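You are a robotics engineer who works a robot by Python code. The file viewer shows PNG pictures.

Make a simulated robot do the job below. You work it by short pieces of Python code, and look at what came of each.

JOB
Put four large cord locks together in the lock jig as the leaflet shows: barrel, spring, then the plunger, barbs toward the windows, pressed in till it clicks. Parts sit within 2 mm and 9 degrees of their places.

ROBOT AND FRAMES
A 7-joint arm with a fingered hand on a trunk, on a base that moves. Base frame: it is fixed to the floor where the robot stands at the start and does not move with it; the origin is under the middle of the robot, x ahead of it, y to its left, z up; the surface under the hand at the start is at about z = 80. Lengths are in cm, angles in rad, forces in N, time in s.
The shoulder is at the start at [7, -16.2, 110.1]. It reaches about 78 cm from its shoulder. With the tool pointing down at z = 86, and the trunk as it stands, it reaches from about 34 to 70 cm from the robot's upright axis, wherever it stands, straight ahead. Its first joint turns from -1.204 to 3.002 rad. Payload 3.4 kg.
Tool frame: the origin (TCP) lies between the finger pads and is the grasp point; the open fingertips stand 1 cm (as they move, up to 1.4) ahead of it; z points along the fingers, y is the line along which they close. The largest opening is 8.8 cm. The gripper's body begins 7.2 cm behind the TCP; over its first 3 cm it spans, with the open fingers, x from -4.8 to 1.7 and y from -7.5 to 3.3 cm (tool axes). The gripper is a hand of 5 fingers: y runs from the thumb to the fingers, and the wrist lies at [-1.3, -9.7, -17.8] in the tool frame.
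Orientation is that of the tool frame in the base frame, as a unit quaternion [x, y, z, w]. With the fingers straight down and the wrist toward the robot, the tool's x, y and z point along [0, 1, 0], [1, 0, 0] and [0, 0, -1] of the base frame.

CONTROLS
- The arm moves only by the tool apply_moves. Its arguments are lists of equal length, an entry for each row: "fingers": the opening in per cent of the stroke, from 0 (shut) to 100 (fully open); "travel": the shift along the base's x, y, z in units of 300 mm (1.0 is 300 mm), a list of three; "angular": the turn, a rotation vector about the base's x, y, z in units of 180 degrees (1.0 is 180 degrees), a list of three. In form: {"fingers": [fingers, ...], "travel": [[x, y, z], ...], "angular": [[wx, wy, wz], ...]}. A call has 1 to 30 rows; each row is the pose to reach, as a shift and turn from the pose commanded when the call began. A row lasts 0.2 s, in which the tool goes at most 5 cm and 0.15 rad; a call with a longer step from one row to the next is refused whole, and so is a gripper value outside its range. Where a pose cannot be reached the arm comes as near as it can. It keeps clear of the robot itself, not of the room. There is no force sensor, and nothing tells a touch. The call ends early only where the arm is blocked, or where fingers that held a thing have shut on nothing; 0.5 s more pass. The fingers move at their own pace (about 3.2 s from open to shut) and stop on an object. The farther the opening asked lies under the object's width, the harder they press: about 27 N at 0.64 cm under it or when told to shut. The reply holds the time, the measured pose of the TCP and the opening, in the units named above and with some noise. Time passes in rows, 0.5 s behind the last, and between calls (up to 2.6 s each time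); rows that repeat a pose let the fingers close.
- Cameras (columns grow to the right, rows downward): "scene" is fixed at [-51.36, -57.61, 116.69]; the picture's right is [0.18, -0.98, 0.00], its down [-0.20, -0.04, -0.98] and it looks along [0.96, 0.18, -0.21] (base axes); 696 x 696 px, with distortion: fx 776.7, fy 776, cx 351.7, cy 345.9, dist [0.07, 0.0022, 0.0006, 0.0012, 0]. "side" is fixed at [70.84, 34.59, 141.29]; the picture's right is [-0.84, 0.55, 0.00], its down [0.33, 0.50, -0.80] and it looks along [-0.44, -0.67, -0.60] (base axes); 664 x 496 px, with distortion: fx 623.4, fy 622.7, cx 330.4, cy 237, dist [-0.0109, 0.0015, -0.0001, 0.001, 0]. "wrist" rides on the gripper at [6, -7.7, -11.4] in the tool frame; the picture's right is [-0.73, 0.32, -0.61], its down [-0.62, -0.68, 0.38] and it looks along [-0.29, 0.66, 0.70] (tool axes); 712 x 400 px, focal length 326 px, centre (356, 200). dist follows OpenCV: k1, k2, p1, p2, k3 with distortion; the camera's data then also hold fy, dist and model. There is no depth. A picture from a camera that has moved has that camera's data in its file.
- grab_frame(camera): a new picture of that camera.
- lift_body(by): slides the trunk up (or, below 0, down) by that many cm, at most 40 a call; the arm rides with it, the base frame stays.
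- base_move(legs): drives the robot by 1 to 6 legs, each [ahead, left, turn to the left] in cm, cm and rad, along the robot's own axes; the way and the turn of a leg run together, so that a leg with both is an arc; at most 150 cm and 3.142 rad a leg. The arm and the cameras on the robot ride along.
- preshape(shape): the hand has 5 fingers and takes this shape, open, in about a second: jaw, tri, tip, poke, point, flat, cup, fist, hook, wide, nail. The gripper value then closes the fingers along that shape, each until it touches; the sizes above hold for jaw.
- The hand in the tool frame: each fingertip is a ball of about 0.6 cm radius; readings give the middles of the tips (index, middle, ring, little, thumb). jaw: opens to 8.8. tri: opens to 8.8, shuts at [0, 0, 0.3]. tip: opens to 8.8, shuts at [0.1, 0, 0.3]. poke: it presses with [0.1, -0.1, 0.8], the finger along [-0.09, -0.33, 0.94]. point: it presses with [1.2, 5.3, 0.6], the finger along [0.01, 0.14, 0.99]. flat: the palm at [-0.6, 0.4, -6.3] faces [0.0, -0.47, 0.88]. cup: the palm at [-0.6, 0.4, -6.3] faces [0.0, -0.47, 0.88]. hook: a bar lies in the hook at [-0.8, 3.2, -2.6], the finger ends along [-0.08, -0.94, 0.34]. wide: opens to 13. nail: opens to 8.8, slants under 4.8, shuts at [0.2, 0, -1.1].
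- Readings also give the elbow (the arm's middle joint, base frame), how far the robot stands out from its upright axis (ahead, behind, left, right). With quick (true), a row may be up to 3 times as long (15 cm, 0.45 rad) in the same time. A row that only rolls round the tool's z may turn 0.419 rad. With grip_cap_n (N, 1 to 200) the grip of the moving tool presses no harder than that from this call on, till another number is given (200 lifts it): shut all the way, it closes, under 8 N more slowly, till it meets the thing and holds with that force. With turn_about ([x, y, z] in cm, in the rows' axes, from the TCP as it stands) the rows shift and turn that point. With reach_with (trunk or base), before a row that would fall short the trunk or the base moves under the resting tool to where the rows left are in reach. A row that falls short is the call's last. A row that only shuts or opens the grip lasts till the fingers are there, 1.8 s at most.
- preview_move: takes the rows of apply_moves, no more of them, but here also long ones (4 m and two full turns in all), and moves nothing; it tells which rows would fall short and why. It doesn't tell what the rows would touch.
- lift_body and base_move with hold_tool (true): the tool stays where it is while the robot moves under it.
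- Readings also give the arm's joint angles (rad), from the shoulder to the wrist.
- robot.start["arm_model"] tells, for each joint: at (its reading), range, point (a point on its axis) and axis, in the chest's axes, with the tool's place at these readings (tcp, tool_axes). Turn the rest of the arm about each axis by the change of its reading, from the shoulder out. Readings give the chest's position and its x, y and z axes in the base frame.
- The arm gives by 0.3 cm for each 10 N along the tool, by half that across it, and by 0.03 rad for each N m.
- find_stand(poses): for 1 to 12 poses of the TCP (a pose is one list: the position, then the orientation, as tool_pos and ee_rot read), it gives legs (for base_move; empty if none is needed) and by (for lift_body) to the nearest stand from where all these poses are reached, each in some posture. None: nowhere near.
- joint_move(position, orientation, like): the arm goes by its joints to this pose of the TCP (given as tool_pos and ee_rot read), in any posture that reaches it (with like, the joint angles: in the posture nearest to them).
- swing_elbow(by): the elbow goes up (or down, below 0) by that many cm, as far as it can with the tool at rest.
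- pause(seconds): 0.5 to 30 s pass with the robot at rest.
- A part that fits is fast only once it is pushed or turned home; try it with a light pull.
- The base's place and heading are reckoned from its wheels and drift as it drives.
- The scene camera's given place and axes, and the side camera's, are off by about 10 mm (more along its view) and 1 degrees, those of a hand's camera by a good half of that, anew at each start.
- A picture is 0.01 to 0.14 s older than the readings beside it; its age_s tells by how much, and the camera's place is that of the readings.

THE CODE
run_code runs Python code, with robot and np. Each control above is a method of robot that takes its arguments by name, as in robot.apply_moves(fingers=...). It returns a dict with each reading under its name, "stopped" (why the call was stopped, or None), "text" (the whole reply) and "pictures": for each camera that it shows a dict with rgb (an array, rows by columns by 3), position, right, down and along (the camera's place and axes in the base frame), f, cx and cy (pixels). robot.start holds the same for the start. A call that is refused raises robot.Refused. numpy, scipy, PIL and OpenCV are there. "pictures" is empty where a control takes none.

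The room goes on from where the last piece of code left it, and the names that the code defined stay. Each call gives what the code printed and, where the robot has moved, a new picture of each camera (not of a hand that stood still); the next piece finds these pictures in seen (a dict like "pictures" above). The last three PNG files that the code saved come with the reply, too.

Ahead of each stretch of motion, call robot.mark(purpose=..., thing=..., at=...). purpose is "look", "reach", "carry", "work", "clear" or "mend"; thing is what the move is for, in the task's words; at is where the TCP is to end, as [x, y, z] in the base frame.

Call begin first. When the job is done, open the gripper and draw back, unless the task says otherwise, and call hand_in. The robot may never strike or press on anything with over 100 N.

Request:
begin()

```text
The code runs in /workdir/runs/start0.
t: 0.0
tool_pos: [31.44, 11.52, 110.45]
ee_rot: [0.707, 0.708, 0.0, 0.0]
finger_gap: 8.77
shape: jaw
fingertips: [[0.46, 4.92, 0.19], [-0.89, 5.03, 0.33], [-2.42, 4.93, 0.03], [-3.59, 4.8, -1.66], [0.02, -5.01, 0.12]]
joint angles: [2.522, 0.047, -1.62, 2.023, -1.309, 1.41, -1.196]
elbow: [25.42, -14.59, 135.08]
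trunk travel left (down, up): [-58.7, 35.3]
robot x, y, heading: [0.11, 0.14, -0.003]
stands out: [37.8, 26.1, 26.1, 26.1]
chest position: [0.12, -0.02, 110.14]
chest axes: [[1.0, 0.0, -0.0003], [0.0, 1.0, 0.0006], [0.0003, -0.0006, 1.0]]
at 0 s; pictures: scene, wrist, side
```

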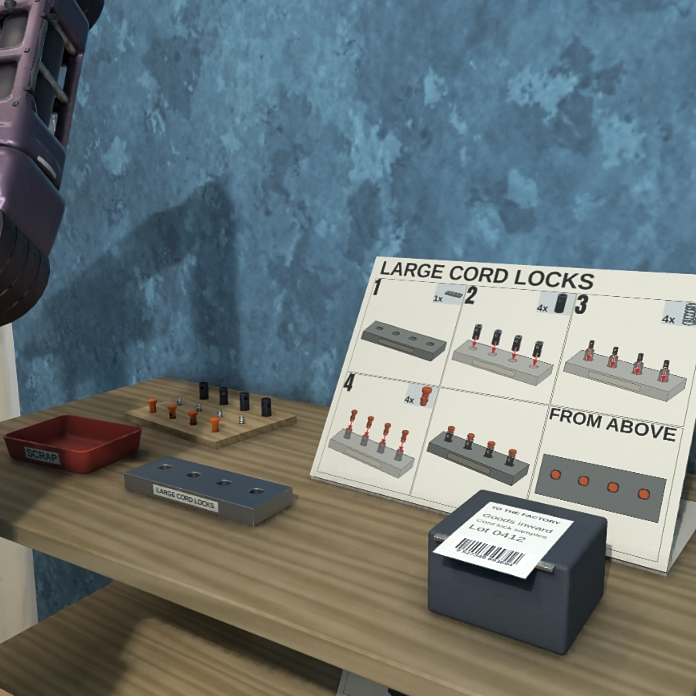

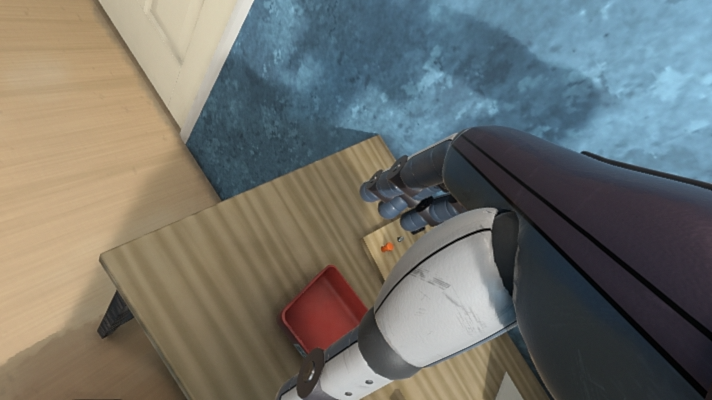

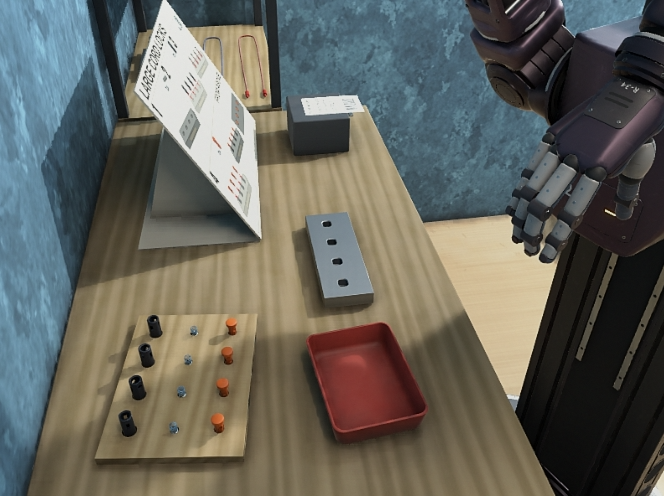

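```python
from PIL import Image
import cv2
print(robot.start.keys())
P=robot.start['pictures']
for k,v in P.items():
    print(k,{a:b for a,b in v.items() if a!='rgb'})
print(robot.start['arm_model'])
def crop(img,x0,y0,x1,y1,s,name):
    im=Image.fromarray(img[y0:y1,x0:x1]).resize(((x1-x0)*s,(y1-y0)*s),Image.BICUBIC); im.save(name)
crop(P['scene']['rgb'],310,250,696,570,3,'a.png')
crop(P['scene']['rgb'],110,360,310,540,5,'b.png')
crop(P['side']['rgb'],90,295,270,475,6,'c.png')
```

```text
dict_keys(['stopped', 'text', 't', 'tool_pos', 'ee_rot', 'finger_gap', 'shape', 'fingertips', 'joint angles', 'elbow', 'trunk travel left (down, up)', 'robot x, y, heading', 'stands out', 'chest position', 'chest axes', 'pictures', 'arm_model'])
scene {'position': array([-51.36, -57.61, 116.69]), 'right': array([ 0.1812, -0.9834,  0.    ]), 'down': array([-0.2023, -0.0373, -0.9786]), 'along': array([ 0.9624,  0.1773, -0.2057]), 'f': 776.7, 'cx': 351.7, 'cy': 345.9, 'fy': 776.0, 'dist': array([0.07  , 0.0022, 0.0006, 0.0012, 0.    ]), 'model': 'radial', 'age_s': 0.027}
wrist {'position': array([ 23.67,  17.42, 121.82]), 'right': array([ 0.3234, -0.7271,  0.6055]), 'down': array([-0.6813, -0.623 , -0.3844]), 'along': array([ 0.6567, -0.2882, -0.6969]), 'f': 325.5, 'cx': 356.0, 'cy': 200.0, 'age_s': 0.037}
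side {'position': array([ 70.84,  34.59, 141.29]), 'right': array([-0.8366,  0.5478,  0.    ]), 'down': array([ 0.326 ,  0.4979, -0.8037]), 'along': array([-0.4402, -0.6723, -0.5951]), 'f': 623.4, 'cx': 330.4, 'cy': 237.0, 'fy': 622.7, 'dist': array([-0.0109,  0.0015, -0.0001,  0.001 ,  0.    ]), 'model': 'radial', 'age_s': 0.032}
{'at': [2.5213, 0.04765, -1.61984, 2.02231, -1.30882, 1.40988, -1.19555], 'range': [[-1.15192, 2.96706], [-0.40143, 2.56563], [-2.56563, 2.56563], [0.03491, 2.51327], [-2.86234, 2.86234], [-1.41372, 1.41372], [-3.00197, 3.00197]], 'point': [[6.97, -9.45, 0.01], [6.97, -16.1, 0.01], [12.35, -16.54, 7.55], [25.09, -14.71, 25.16], [25.05, -5.92, 24.36], [21.64, 10.38, 18.22], [24.95, 10.38, 13.83]], 'axis': [[0.0, -1.0, 0.0006], [0.8139, -0.0003, -0.581], [0.5803, -0.0471, 0.813], [-0.8116, 0.0493, 0.5821], [-0.1925, 0.9182, -0.3462], [-0.743, -0.3668, -0.5598], [0.6019, -0.0005, -0.7986]], 'slides': [False, False, False, False, False, False, False], 'tcp': [31.32, 11.63, 0.44], 'tool_axes': [[0.0, 1.0, -0.0006], [1.0, 0.0, 0.0001], [0.0001, -0.0006, -1.0]]}
at 0 s; pictures: a.png, b.png, c.png
```

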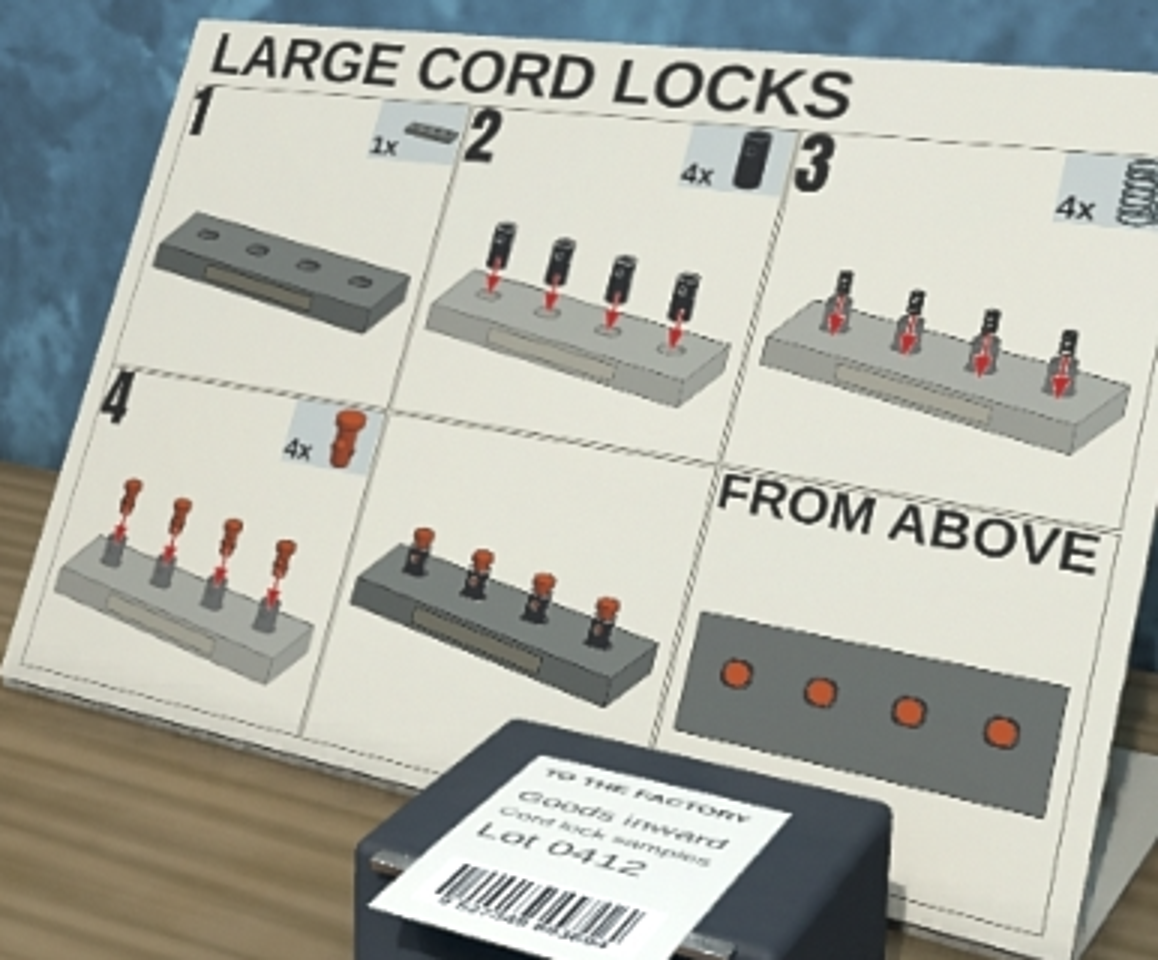

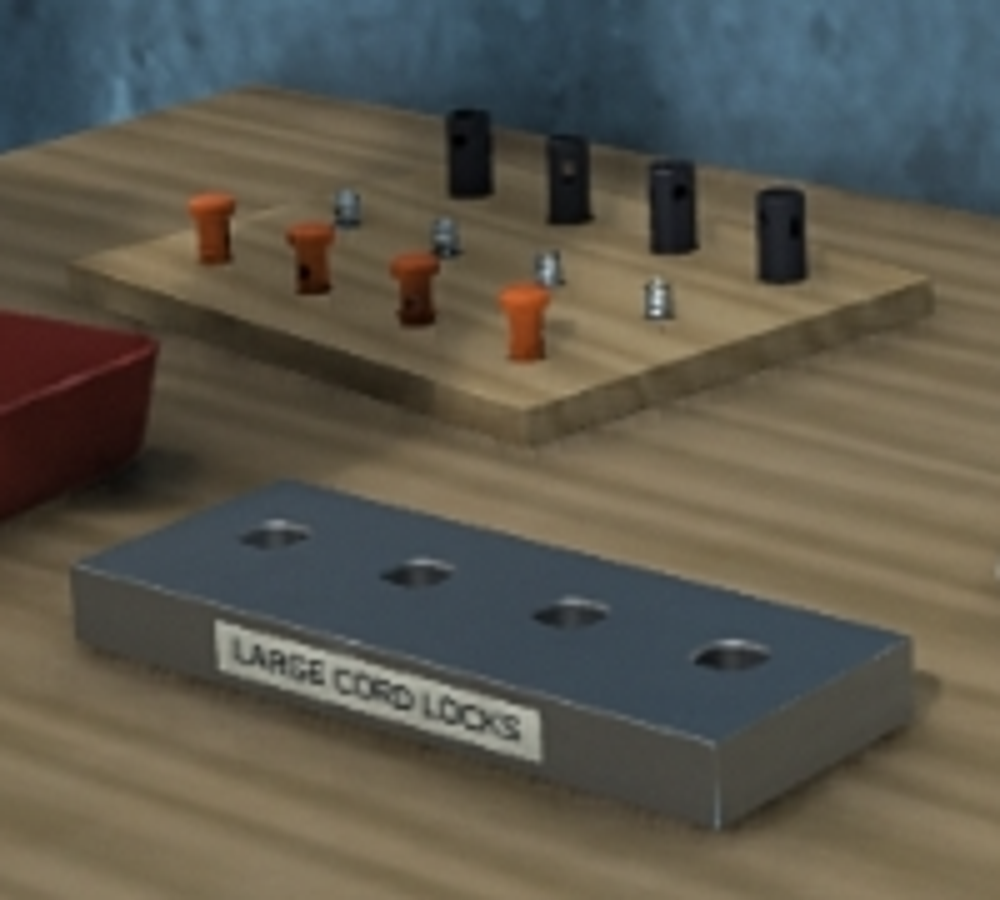

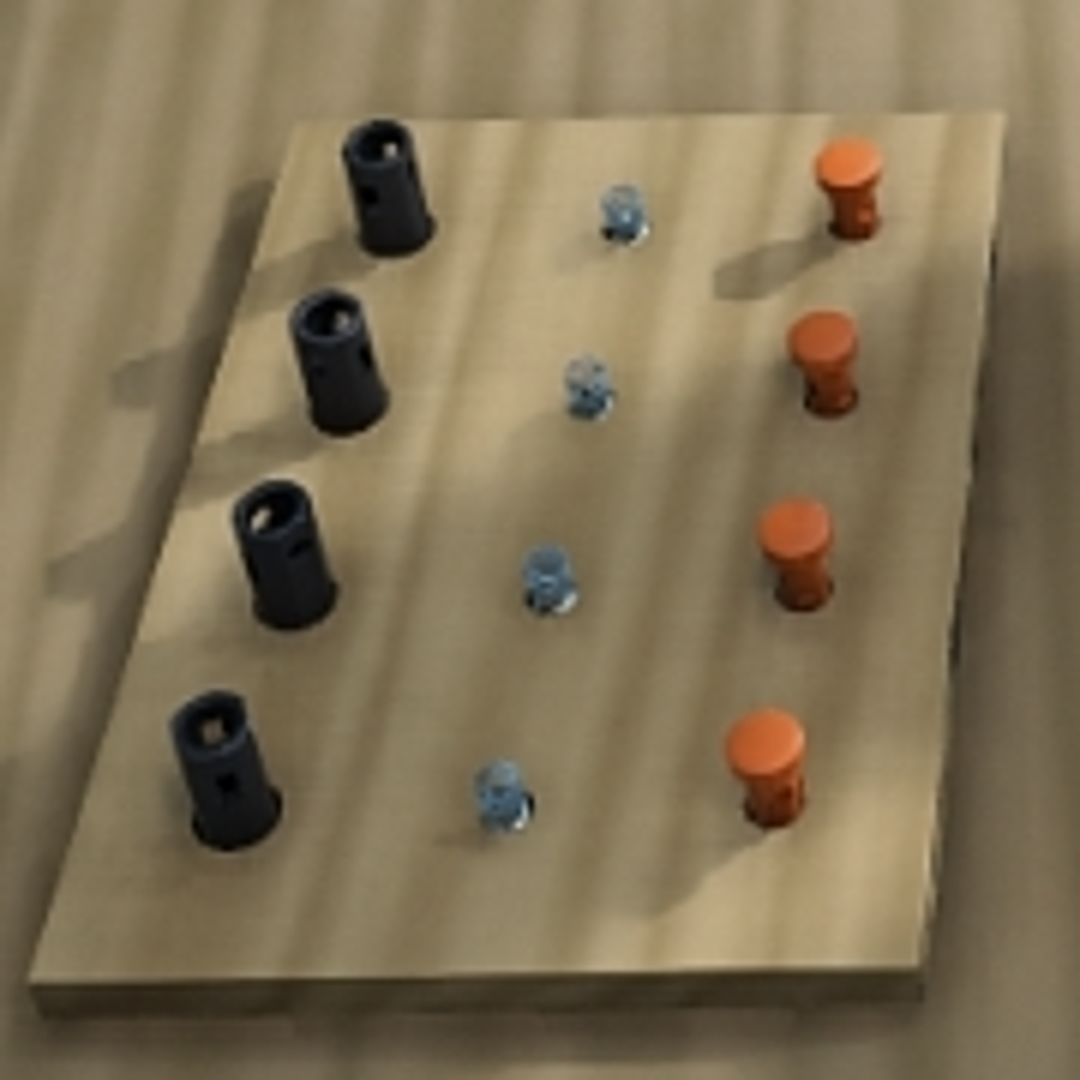

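```python
import time
t0=time.time()
r=robot.grab_frame(camera='side')
print(r.keys(), r['text'])
def avg(cam,n=12):
    fr=[]
    for i in range(n):
        r=robot.grab_frame(camera=cam)
        p=r['pictures'][cam]
        fr.append(p['rgb'].astype(np.float32))
    q=dict(p); q['rgb']=np.mean(fr,0); q['frames']=fr
    return q
S0=avg('side',16); C0=avg('scene',16)
print(time.time()-t0)
def crop(img,x0,y0,x1,y1,s,name=None,gamma=1.0,gain=1.0):
    a=np.clip(img[y0:y1,x0:x1].astype(np.float32)*gain,0,255)
    a=255*(a/255)**gamma
    a=cv2.resize(a,None,fx=s,fy=s,interpolation=cv2.INTER_CUBIC)
    a=np.clip(a,0,255).astype(np.uint8)
    if name: Image.fromarray(a).save(name)
    return a
crop(C0['rgb'],420,405,550,500,9,'a.png')
crop(C0['rgb'],450,280,580,395,9,'b.png')
crop(S0['rgb'],295,205,385,315,10,'c.png')
print(np.std(np.array(S0['frames']),0).mean(),np.std(np.array(C0['frames']),0).mean())
```

```text
dict_keys(['stopped', 'text', 'taken', 'pictures']) taken
15.614720582962036
0.7286329 0.7461464
at 0 s; pictures: a.png, b.png, c.png
```

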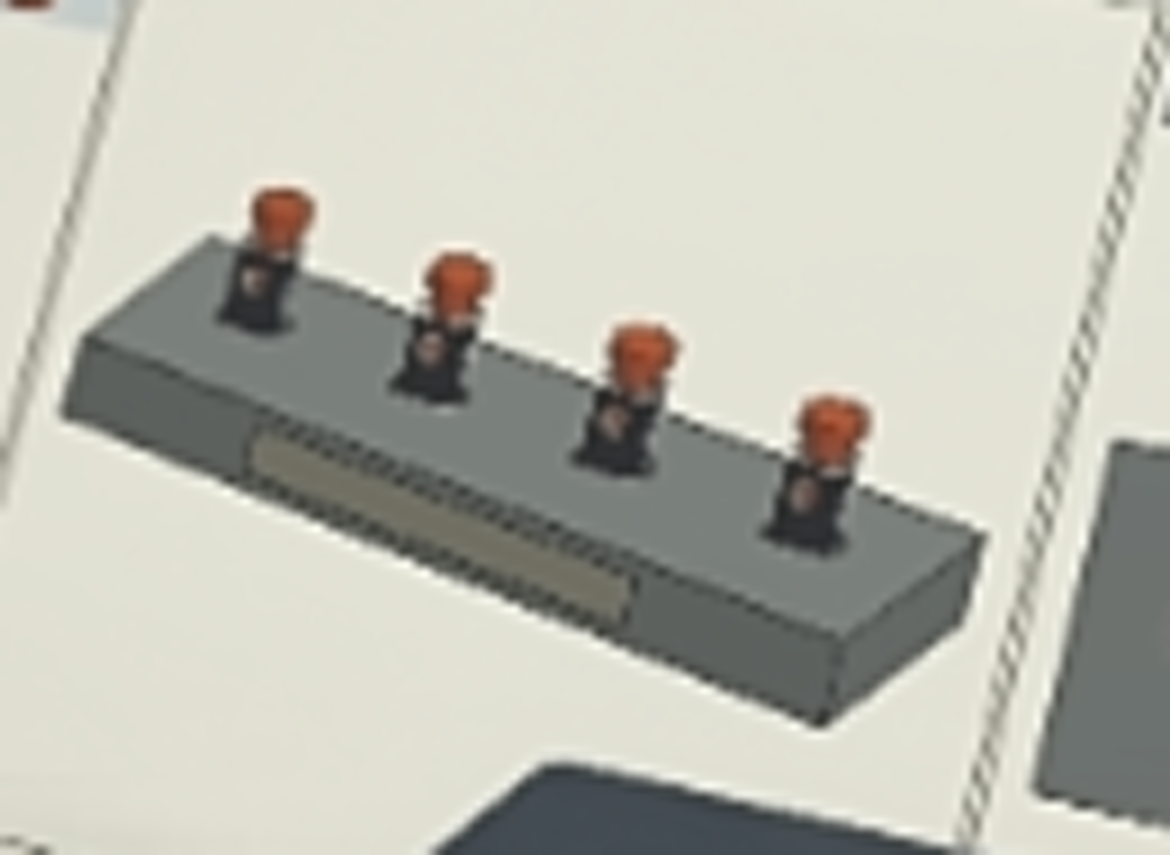

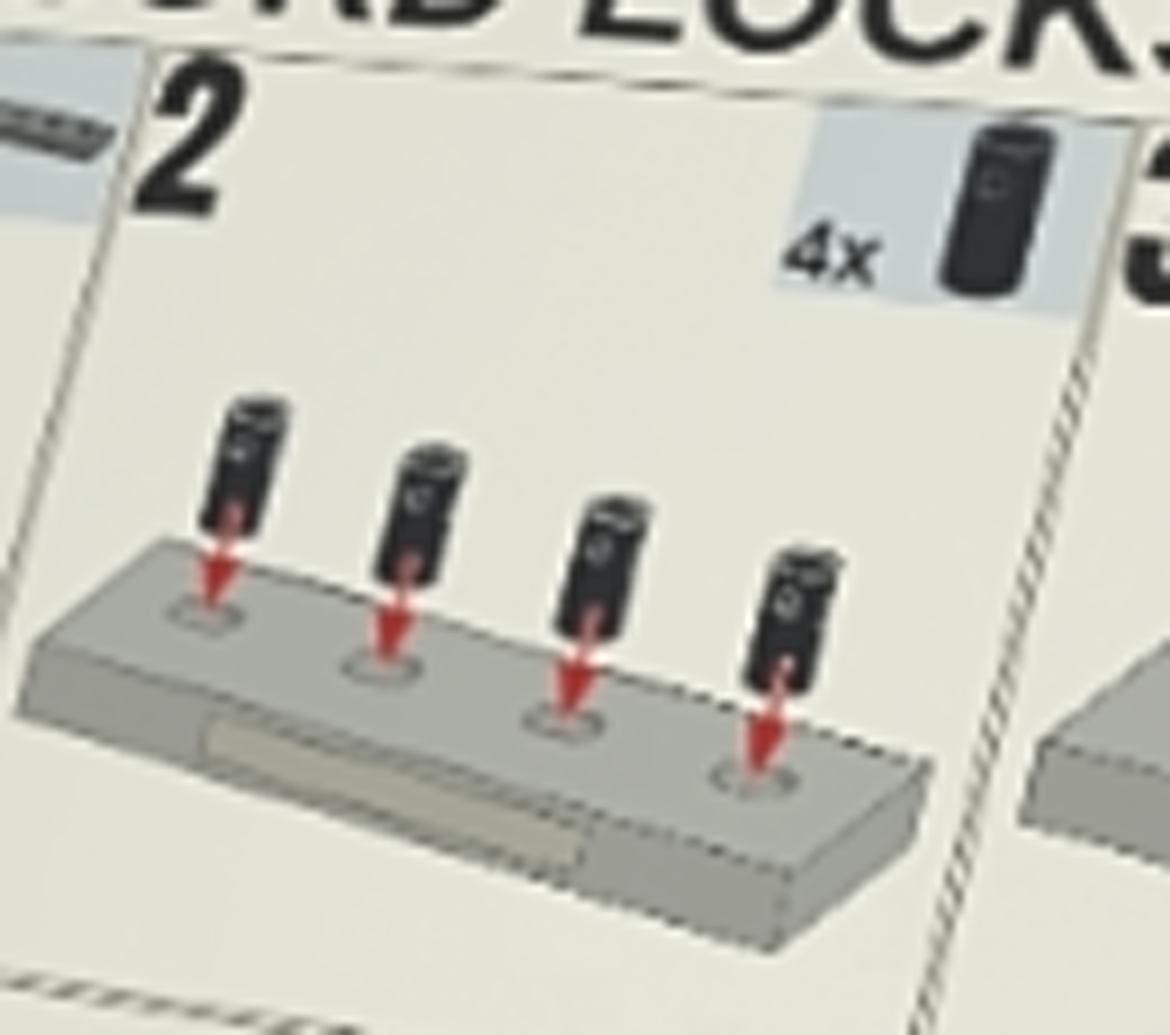

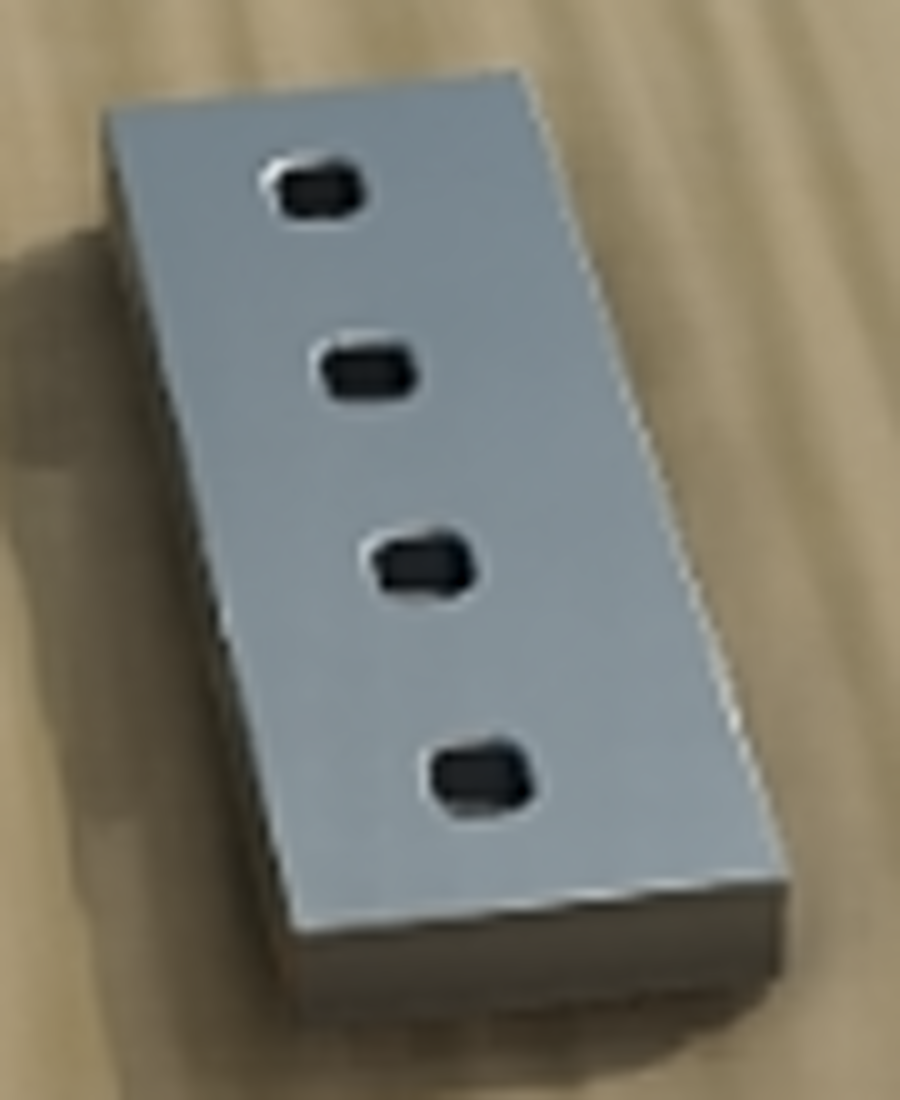

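```python
s=S0['rgb']; c=C0['rgb']
bs=[(154,326),(146,355),(137,387),(127,423)]
ps=[(231,326),(227,355),(223,387),(218,423)]
row1=np.hstack([crop(s,x-12,y-16,x+12,y+16,14,gamma=0.55) for x,y in bs])
row2=np.hstack([crop(s,x-12,y-16,x+12,y+16,14,gamma=0.8) for x,y in ps])
Image.fromarray(np.vstack([row1,row2])).save('a.png')
bc=[(266,407),(244,401),(224,396),(204,391)]
pc=[(215,424),(193,418),(172,412),(152,406)]
row1=np.hstack([crop(c,x-9,y-13,x+9,y+13,18,gamma=0.55) for x,y in bc])
row2=np.hstack([crop(c,x-9,y-13,x+9,y+13,18,gamma=0.7) for x,y in pc])
Image.fromarray(np.vstack([row1,row2])).save('b.png')
crop(c,325,378,440,485,10,'c.png')
```

```text
at 0 s; pictures: a.png, b.png, c.png
```

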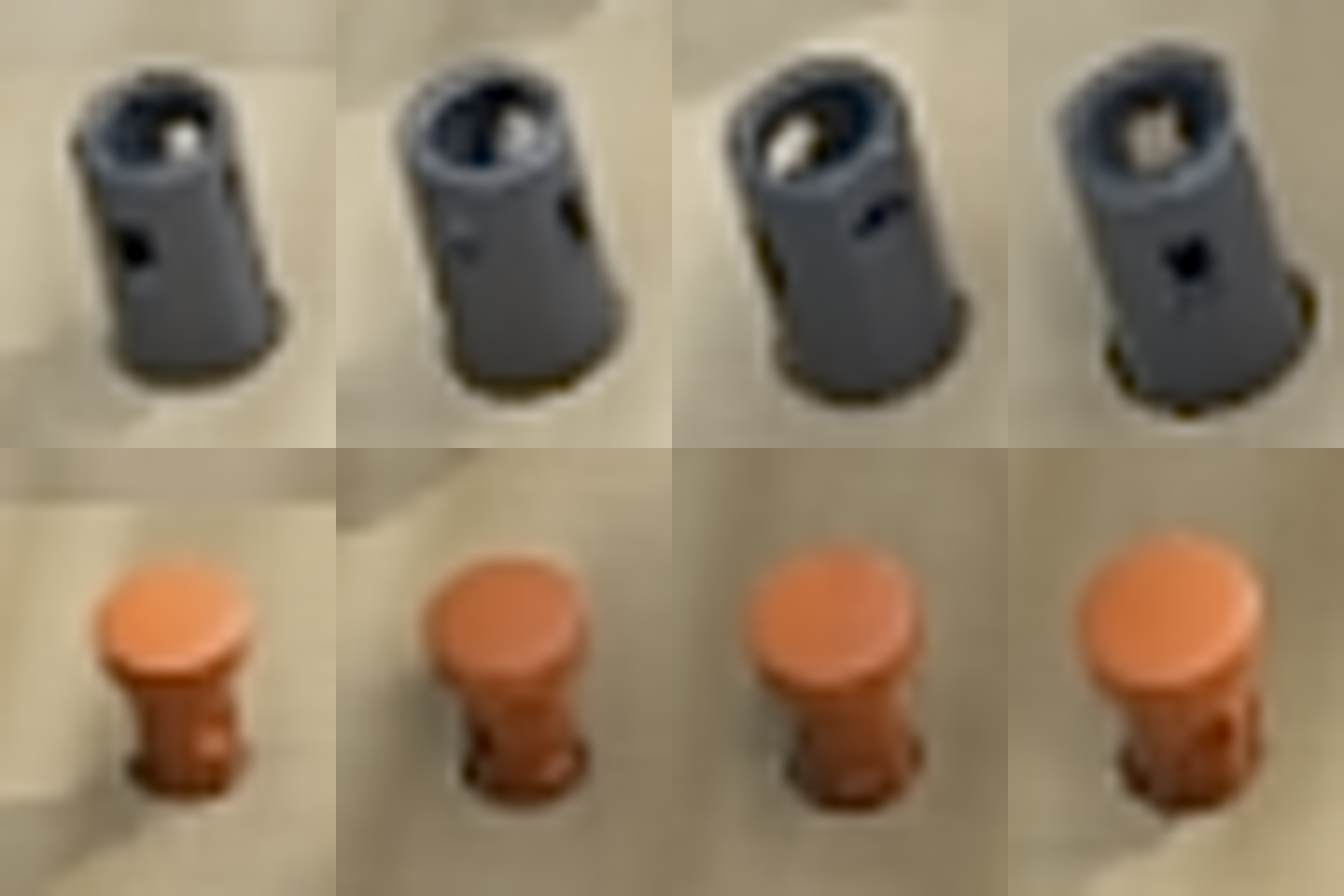

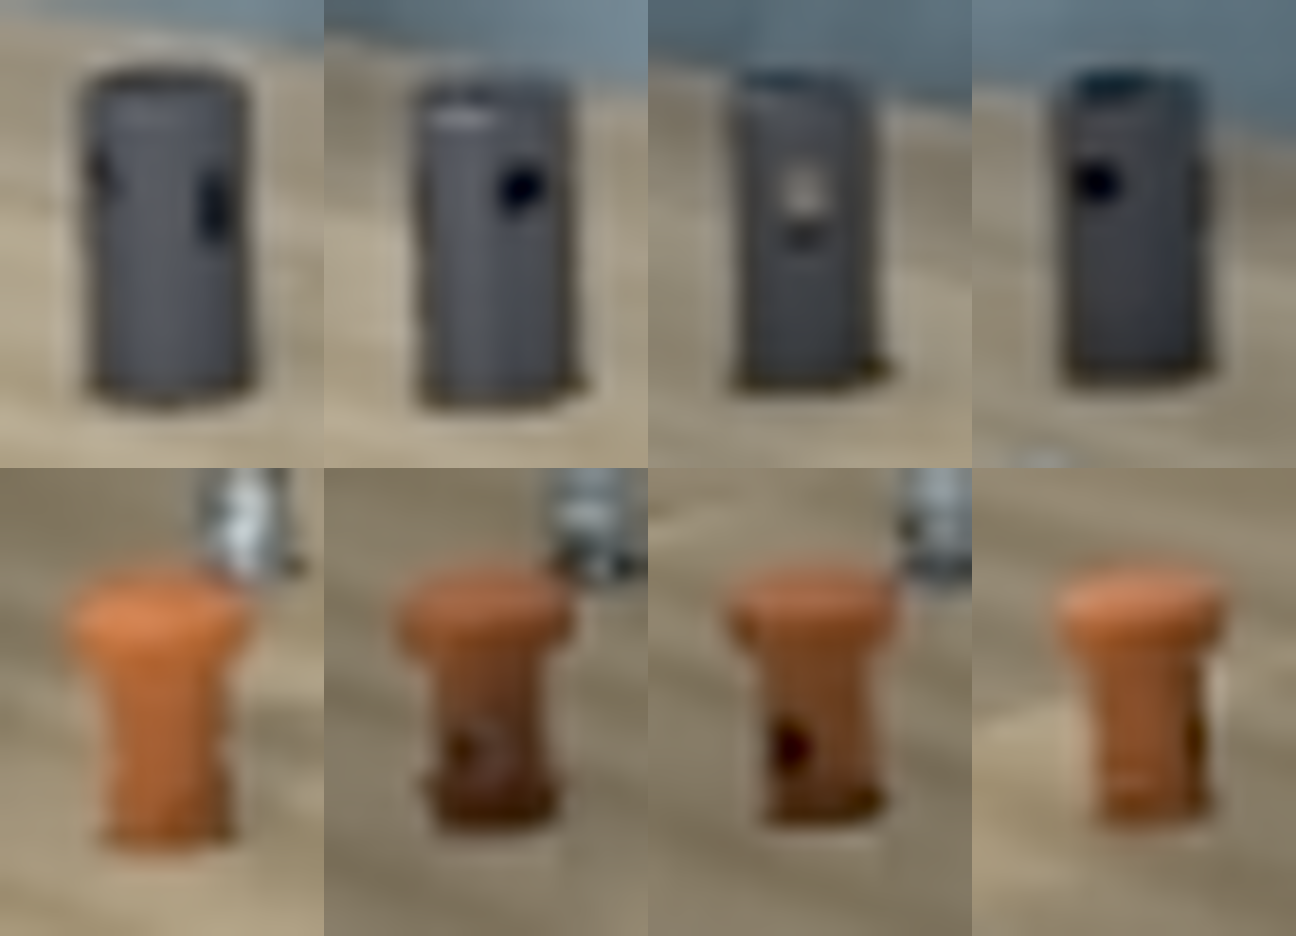

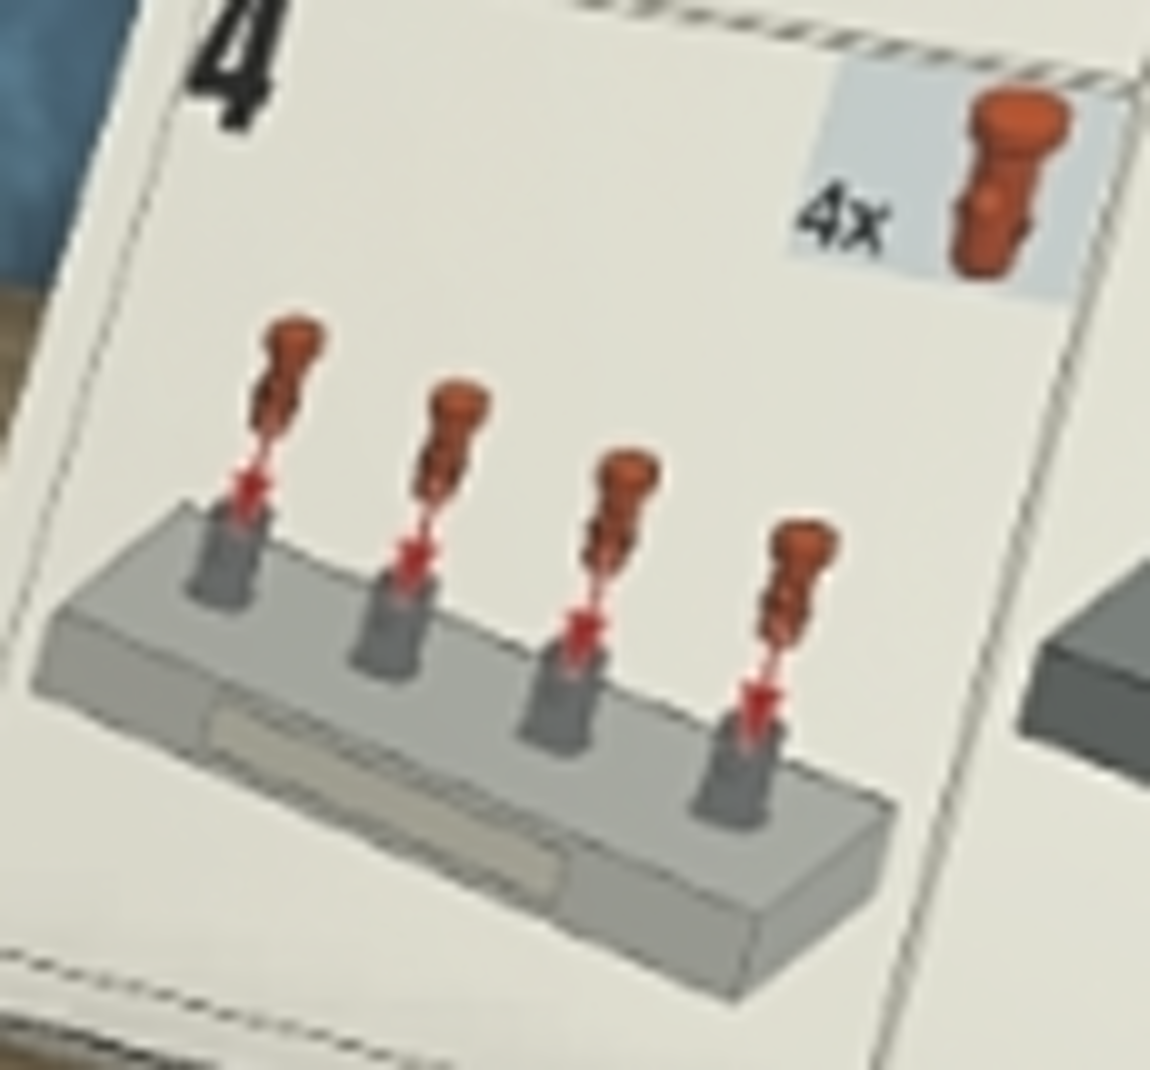

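```python
from scipy.spatial.transform import Rotation as R
from scipy.optimize import least_squares
class Cam:
    def __init__(s,p):
        s.pos=np.array(p['position'],float); M=np.array([p['right'],p['down'],p['along']],float)
        u,_,vt=np.linalg.svd(M); s.M=u@vt
        s.K=np.array([[p['f'],0,p['cx']],[0,p.get('fy',p['f']),p['cy']],[0,0,1.]]); s.d=np.array(p.get('dist',np.zeros(5)),float)
    def moved(s,dp,dr):
        import copy; o=copy.copy(s); o.pos=s.pos+dp; o.M=s.M@R.from_rotvec(dr).as_matrix().T; return o
    def proj(s,X):
        X=np.asarray(X,float); Y=(X.reshape(-1,3)-s.pos)@s.M.T
        x=Y[:,0]/Y[:,2]; y=Y[:,1]/Y[:,2]; r2=x*x+y*y; k1,k2,p1,p2,k3=s.d
        g=1+k1*r2+k2*r2**2+k3*r2**3
        xd=x*g+2*p1*x*y+p2*(r2+2*x*x); yd=y*g+p1*(r2+2*y*y)+2*p2*x*y
        o=np.stack([s.K[0,0]*xd+s.K[0,2],s.K[1,1]*yd+s.K[1,2]],1)
        return o.reshape(X.shape[:-1]+(2,))
    def ray(s,uv):
        uv=np.asarray(uv,float); n=cv2.undistortPoints(uv.reshape(-1,1,2),s.K,s.d).reshape(-1,2)
        d=np.c_[n,np.ones(len(n))]@s.M; d/=np.linalg.norm(d,axis=1)[:,None]
        return d.reshape(uv.shape[:-1]+(3,))
    def atz(s,uv,z):
        d=s.ray(uv); return s.pos+d*((z-s.pos[2])/d[...,2])[...,None]
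def tri(obs):
    A=np.zeros((3,3));b=np.zeros(3)
    for cam,uv in obs:
        d=cam.ray(uv); Q=np.eye(3)-np.outer(d,d); A+=Q; b+=Q@cam.pos
    X=np.linalg.solve(A,b); return X,[np.round(cam.proj(X)-uv,1) for cam,uv in obs]
cS=Cam(S0); cC=Cam(C0)
np.set_printoptions(precision=3,suppress=True,linewidth=150)
def px(x0,y0,s,u,v): return np.array([x0+(u+.5)/s-.5,y0+(v+.5)/s-.5])
sc=lambda u,v:px(110,360,5,u,v); sj=lambda u,v:px(295,205,10,u,v); sb=lambda u,v:px(90,295,6,u,v)
pts={'jA':(sc(73,568),sj(790,878)),'jB':(sc(717,743),sj(520,70)),'jC':(sc(912,637),sj(105,108)),'jD':(sc(288,480),sj(297,932)),
'h1':(sc(274,535),sj(478,777)),'h2':(sc(417,572),sj(420,563)),'h3':(sc(570,612),sj(366,369)),'h4':(sc(732,655),sj(315,187)),
'bA':(sc(68,263),sb(920,965)),'bB':(sc(527,408),sb(1004,113)),'bC':(sc(934,279),sb(296,121)),
'P1':(sc(212,201),sb(766,740)),'P2':(sc(310,231),sb(796,525)),'P3':(sc(414,261),sb(824,337)),'P4':(sc(525,292),sb(849,161)),
'B1':(sc(468,114),sb(210,722)),'B2':(sc(568,139),sb(272,508)),'B3':(sc(672,165),sb(328,315)),'B4':(sc(781,194),sb(379,145)),
'S1':(sc(347,192),sb(499,778)),'S2':(sc(445,219),sb(547,562)),'S3':(sc(549,253),sb(588,372)),'S4':(sc(657,282),sb(622,198))}
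for k,(a,b) in pts.items():
    print(k,*tri([(cC,a),(cS,b)]))
crop(c,530,445,675,530,8,'a.png')
crop(c,150,455,270,505,10,'b.png',gamma=0.7)
```

```text
jA [ 29.788 -16.027  83.283] [array([ 5.8, -2.6]), array([4.5, 2.4])]
jB [ 22.078 -34.119  83.634] [array([ 5.2, -3.7]), array([3.1, 2.4])]
jC [ 28.436 -36.675  83.701] [array([ 5.1, -4.2]), array([3.3, 3. ])]
jD [ 36.248 -18.596  83.405] [array([ 5.6, -3.2]), array([4.7, 3.1])]
h1 [ 32.373 -19.917  83.458] [array([ 5.7, -3.2]), array([4.5, 2.9])]
h2 [ 30.48  -24.271  83.554] [array([ 5.7, -3.5]), array([4.2, 2.9])]
h3 [ 28.613 -28.639  83.606] [array([ 5.4, -3.7]), array([3.8, 2.8])]
h4 [ 26.725 -33.037  83.668] [array([ 5.3, -3.9]), array([3.5, 2.8])]
bA [56.429 -2.903 82.38 ] [array([ 6.5, -3.2]), array([8.3, 5.3])]
bB [ 45.127 -21.576  82.581] [array([ 5.1, -3.6]), array([4.9, 3.8])]
bC [ 58.67  -29.526  82.801] [array([ 4.6, -4.5]), array([5.2, 5.2])]
P1 [57.189 -7.296 84.42 ] [array([ 6.1, -3.6]), array([7.8, 5.5])]
P2 [ 54.597 -11.553  84.445] [array([ 6. , -3.8]), array([7.1, 5.3])]
P3 [ 52.058 -15.756  84.464] [array([ 5.6, -3.8]), array([6.2, 4.9])]
P4 [ 49.454 -20.047  84.544] [array([ 5.3, -3.9]), array([5.5, 4.6])]
B1 [ 65.695 -12.275  85.375] [array([ 5.4, -4.2]), array([7.8, 6.6])]
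B2 [ 63.13  -16.531  85.389] [array([ 5.1, -4.2]), array([6.8, 6.1])]
B3 [ 60.541 -20.773  85.428] [array([ 4.9, -4.3]), array([6.1, 5.7])]
B4 [ 57.969 -24.986  85.403] [array([ 4.7, -4.3]), array([5.4, 5.3])]
S1 [61.511 -9.765 83.664] [array([ 5.5, -3.7]), array([7.4, 5.7])]
S2 [ 58.885 -13.996  83.724] [array([ 5.2, -3.7]), array([6.5, 5.2])]
S3 [ 56.285 -18.265  83.626] [array([ 5.1, -3.9]), array([5.9, 5. ])]
S4 [ 53.754 -22.465  83.714] [array([ 5. , -4.1]), array([5.4, 4.8])]
at 0 s; pictures: a.png, b.png
```

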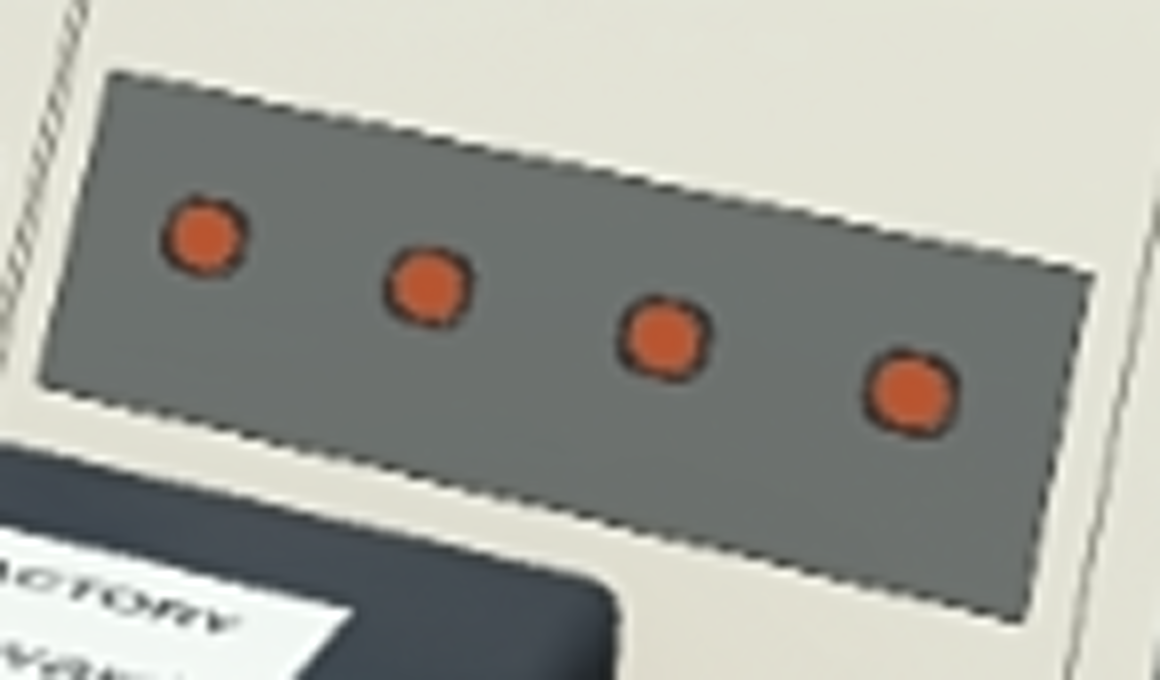

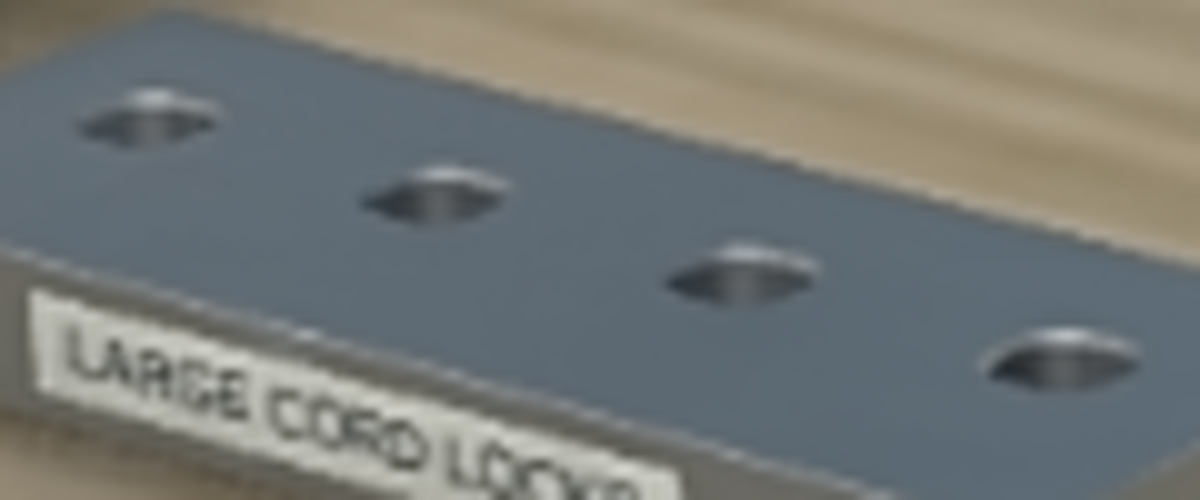

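```python
W0=avg('wrist',6)
crop(s,490,90,664,280,6,'a.png',gamma=0.8)
crop(W0['rgb'],260,130,520,400,4,'b.png',gamma=0.8)
for i in range(4):
    p=robot.grab_frame(camera='wrist')['pictures']['wrist']; print(p['position'],p['right'],p['along'],p['age_s'])
for n,uv in dict(l1=(262,240),l2=(138,250),t1=(307,337),t2=(385,323),t3=(427,410),t4=(338,435),e1=(367,106),e2=(550,495),w1=(118,121),w2=(33,495)).items():
    print(n,cS.atz(np.array(uv,float),81 if n[0]!='t' else 84.5))
```

```text
[ 23.67  17.42 121.82] [ 0.323 -0.727  0.606] [ 0.657 -0.288 -0.697] 0.037
[ 23.67  17.42 121.82] [ 0.323 -0.727  0.606] [ 0.657 -0.288 -0.697] 0.037
[ 23.67  17.42 121.82] [ 0.323 -0.727  0.606] [ 0.657 -0.288 -0.697] 0.037
[ 23.67  17.42 121.82] [ 0.323 -0.727  0.606] [ 0.657 -0.288 -0.697] 0.037
l1 [ 35.931 -38.894  81.   ]
l2 [ 53.628 -47.316  81.   ]
t1 [ 42.891 -13.473  84.5  ]
t2 [ 33.164 -10.094  84.5  ]
t3 [37.592  3.44  84.5  ]
t4 [47.71  0.74 84.5 ]
e1 [ -8.124 -70.845  81.   ]
e2 [31.898 16.921 81.   ]
w1 [ 41.679 -94.426  81.   ]
w2 [ 77.136 -12.604  81.   ]
at 0 s; pictures: a.png, b.png
```

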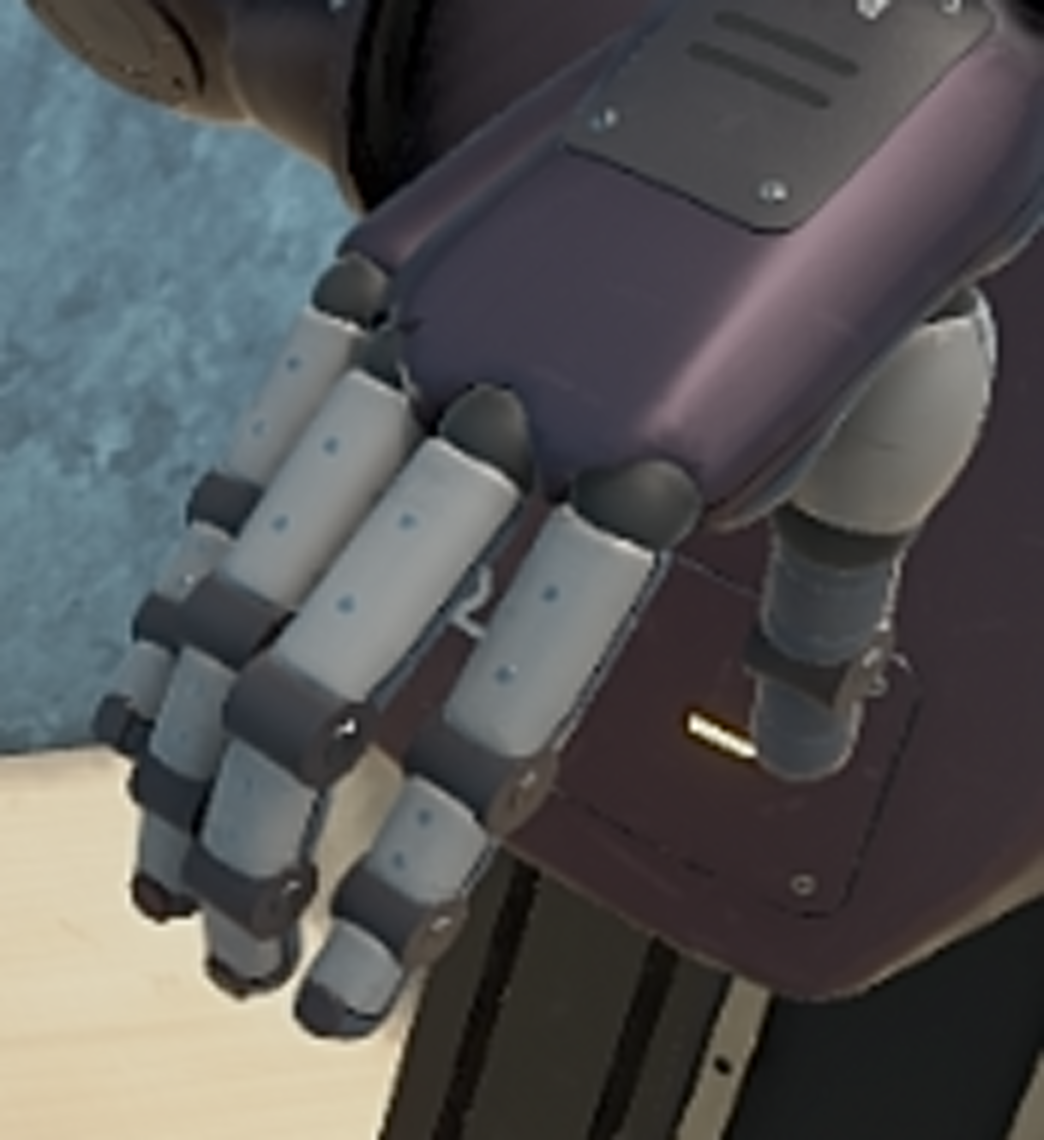

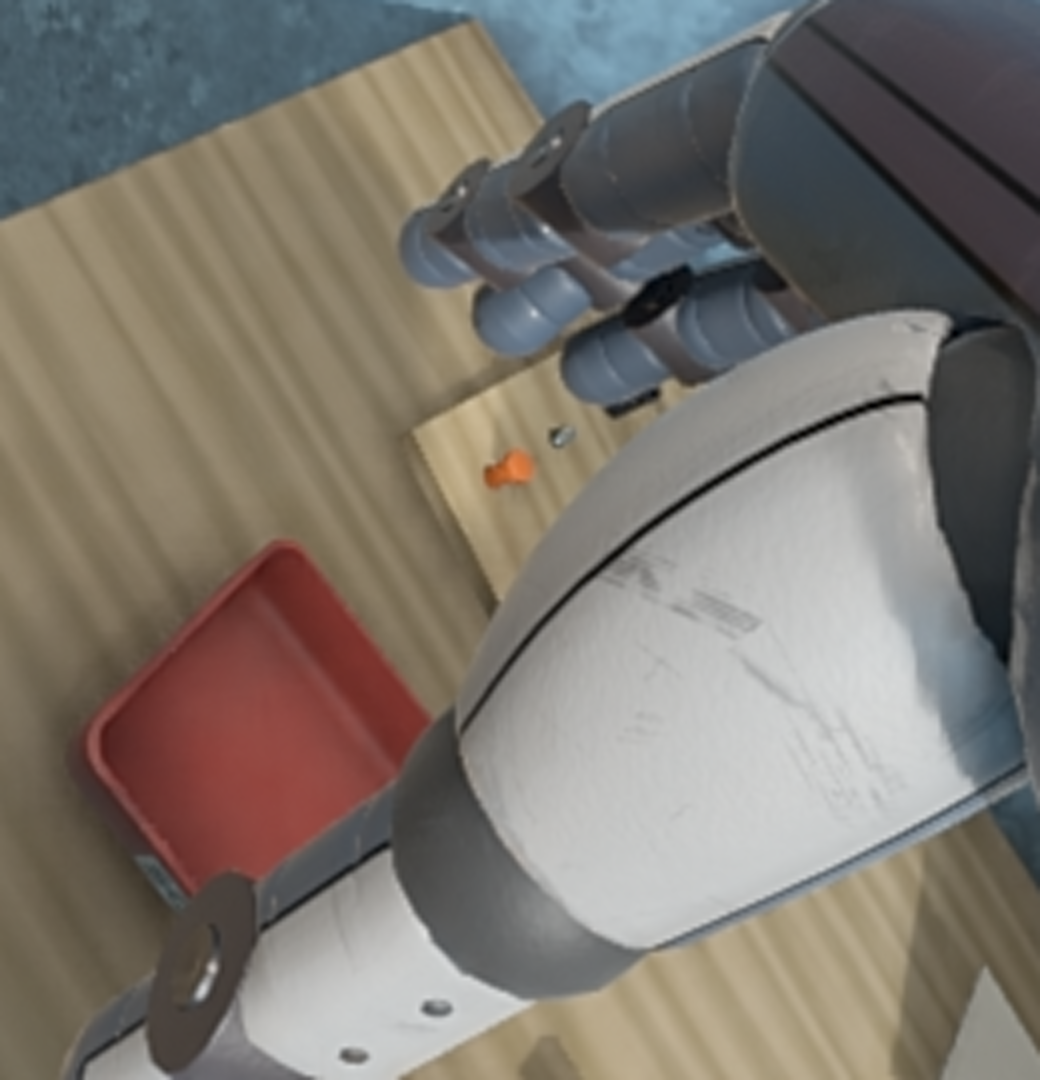

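```python
R0=R.from_matrix(np.array([[0,1,0],[1,0,0],[0,0,-1.]]).T)
def Ry(psi): return R.from_euler('z',psi,degrees=True)*R0
cmd={'p':np.array(robot.start['tool_pos'],float),'R':R0,'f':100.}
r=robot.preview_move(fingers=[50],travel=[list((np.array([65,-12,86])-cmd['p'])/30)],angular=[[0,0,0]])
print(r)
AM=robot.start['arm_model']
def fk(q,chest=np.array([0.12,-0.02,110.14]),cax=np.eye(3),allp=False):
    T=np.eye(4); ptsl=[]
    for i in range(7):
        a=np.array(AM['axis'][i]);a/=np.linalg.norm(a);p=np.array(AM['point'][i])
        ptsl.append(T[:3,:3]@p+T[:3,3])
        Ri=R.from_rotvec(a*(q[i]-AM['at'][i])).as_matrix(); Ti=np.eye(4);Ti[:3,:3]=Ri;Ti[:3,3]=p-Ri@p
        T=T@Ti
    pos=T[:3,:3]@np.array(AM['tcp'])+T[:3,3]; M=T[:3,:3]@np.array(AM['tool_axes']).T
    if allp: return chest+pos,M,np.array(ptsl)+chest
    return chest+cax.T@pos,cax.T@M
lo,hi=np.array(AM['range']).T
def ik(p,Rt,q0,chest):
    Mt=Rt.as_matrix(); mid=(lo+hi)/2; hr=(hi-lo)/2
    def f(q):
        a,M=fk(q,chest); return np.r_[a-p,20*R.from_matrix(M@Mt.T).as_rotvec(),0.05*((q-mid)/hr)**5]
    s_=least_squares(f,np.clip(q0,lo+1e-3,hi-1e-3),bounds=(lo,hi),max_nfev=60)
    return s_.x,np.linalg.norm(s_.fun[:6]),np.min(np.minimum(s_.x-lo,hi-s_.x))
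print(tri([(cC,np.array([375,256.])),(cS,np.array([163,-1.]))]))
for nm,p in dict(h1=[32.4,-19.9,86],h4=[26.7,-33,86],B1=[65.7,-12.3,85],B3=[60.5,-20.8,85],P1=[57.2,-7.3,84],P4=[49.5,-20,84]).items():
    for dz in (0,10):
        out=[]
        for psi in (-75,-50,-25,0,25,50,75,100):
            q,e,m=ik(np.array(p,float),Ry(psi),np.array([1.2,0.6,-1.,1.5,-0.8,0.8,-0.8]),np.array([0.12,0,110.14+dz]))
            out.append(f"{psi}:{e:.1f}/{m:.2f}")
        print(nm,dz,*out)
```

```text
{'stopped': None, 'text': 'every row is in reach\nfingertips at the last pose, as now bent (base frame): [[69.8, -11.5, 85.8], [69.9, -12.9, 85.7], [69.9, -14.3, 86.0], [69.7, -15.6, 87.6], [59.9, -12.0, 86.0]]', 'every row is in reach': '', 'fingertips at the last pose, as now bent (base frame)': [[69.8, -11.5, 85.8], [69.9, -12.9, 85.7], [69.9, -14.3, 86.0], [69.7, -15.6, 87.6], [59.9, -12.0, 86.0]], 'pictures': {}}
(array([ 42.792, -44.97 , 113.093]), [array([ 15.2, -43. ]), array([16. , 41.7])])
h1 0 -75:0.3/0.00 -50:3.1/0.00 -25:5.0/0.00 0:4.6/0.00 25:2.3/0.00 50:0.3/0.00 75:0.0/0.19 100:0.0/0.34
h1 10 -75:1.1/0.00 -50:2.7/0.00 -25:1.5/0.00 0:0.4/0.00 25:0.0/0.07 50:0.0/0.18 75:0.0/0.35 100:0.0/0.48
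h4 0 -75:3.6/0.00 -50:4.9/0.00 -25:3.9/0.00 0:1.3/0.00 25:0.0/0.09 50:0.0/0.25 75:0.0/0.38 100:0.0/0.41
h4 10 -75:0.7/0.00 -50:1.2/0.00 -25:1.5/0.00 0:0.0/0.06 25:0.0/0.25 50:0.0/0.29 75:0.0/0.53 100:0.0/0.44
B1 0 -75:0.0/0.00 -50:0.0/0.19 -25:0.0/0.34 0:0.0/0.52 25:0.0/0.12 50:5.1/0.00 75:0.6/0.17 100:3.5/0.00
B1 10 -75:1.2/0.12 -50:0.0/0.26 -25:0.0/0.44 0:0.0/0.68 25:0.0/0.02 50:5.1/0.00 75:2.1/0.17 100:4.9/0.17
B3 0 -75:0.0/0.10 -50:0.0/0.20 -25:0.0/0.32 0:0.0/0.52 25:0.0/0.08 50:5.3/0.00 75:0.0/0.32 100:1.2/0.00
B3 10 -75:0.0/0.14 -50:0.0/0.25 -25:0.0/0.42 0:0.0/0.56 25:0.0/0.06 50:4.7/0.00 75:0.0/0.30 100:2.3/0.02
P1 0 -75:0.0/0.07 -50:0.0/0.17 -25:0.0/0.25 0:0.0/0.38 25:0.0/0.61 50:1.0/0.00 75:0.0/0.38 100:0.0/0.26
P1 10 -75:0.0/0.09 -50:0.0/0.18 -25:0.0/0.28 0:0.0/0.38 25:0.0/0.57 50:0.9/0.00 75:0.0/0.47 100:0.0/0.26
P4 0 -75:0.0/0.05 -50:0.0/0.13 -25:0.0/0.19 0:0.0/0.36 25:0.0/0.51 50:1.9/0.00 75:0.0/0.52 100:0.0/0.28
P4 10 -75:0.0/0.12 -50:0.0/0.14 -25:0.0/0.23 0:0.0/0.22 25:0.0/0.51 50:1.1/0.00 75:0.0/0.53 100:0.0/0.35
at 0 s; pictures: scene, wrist, side
```

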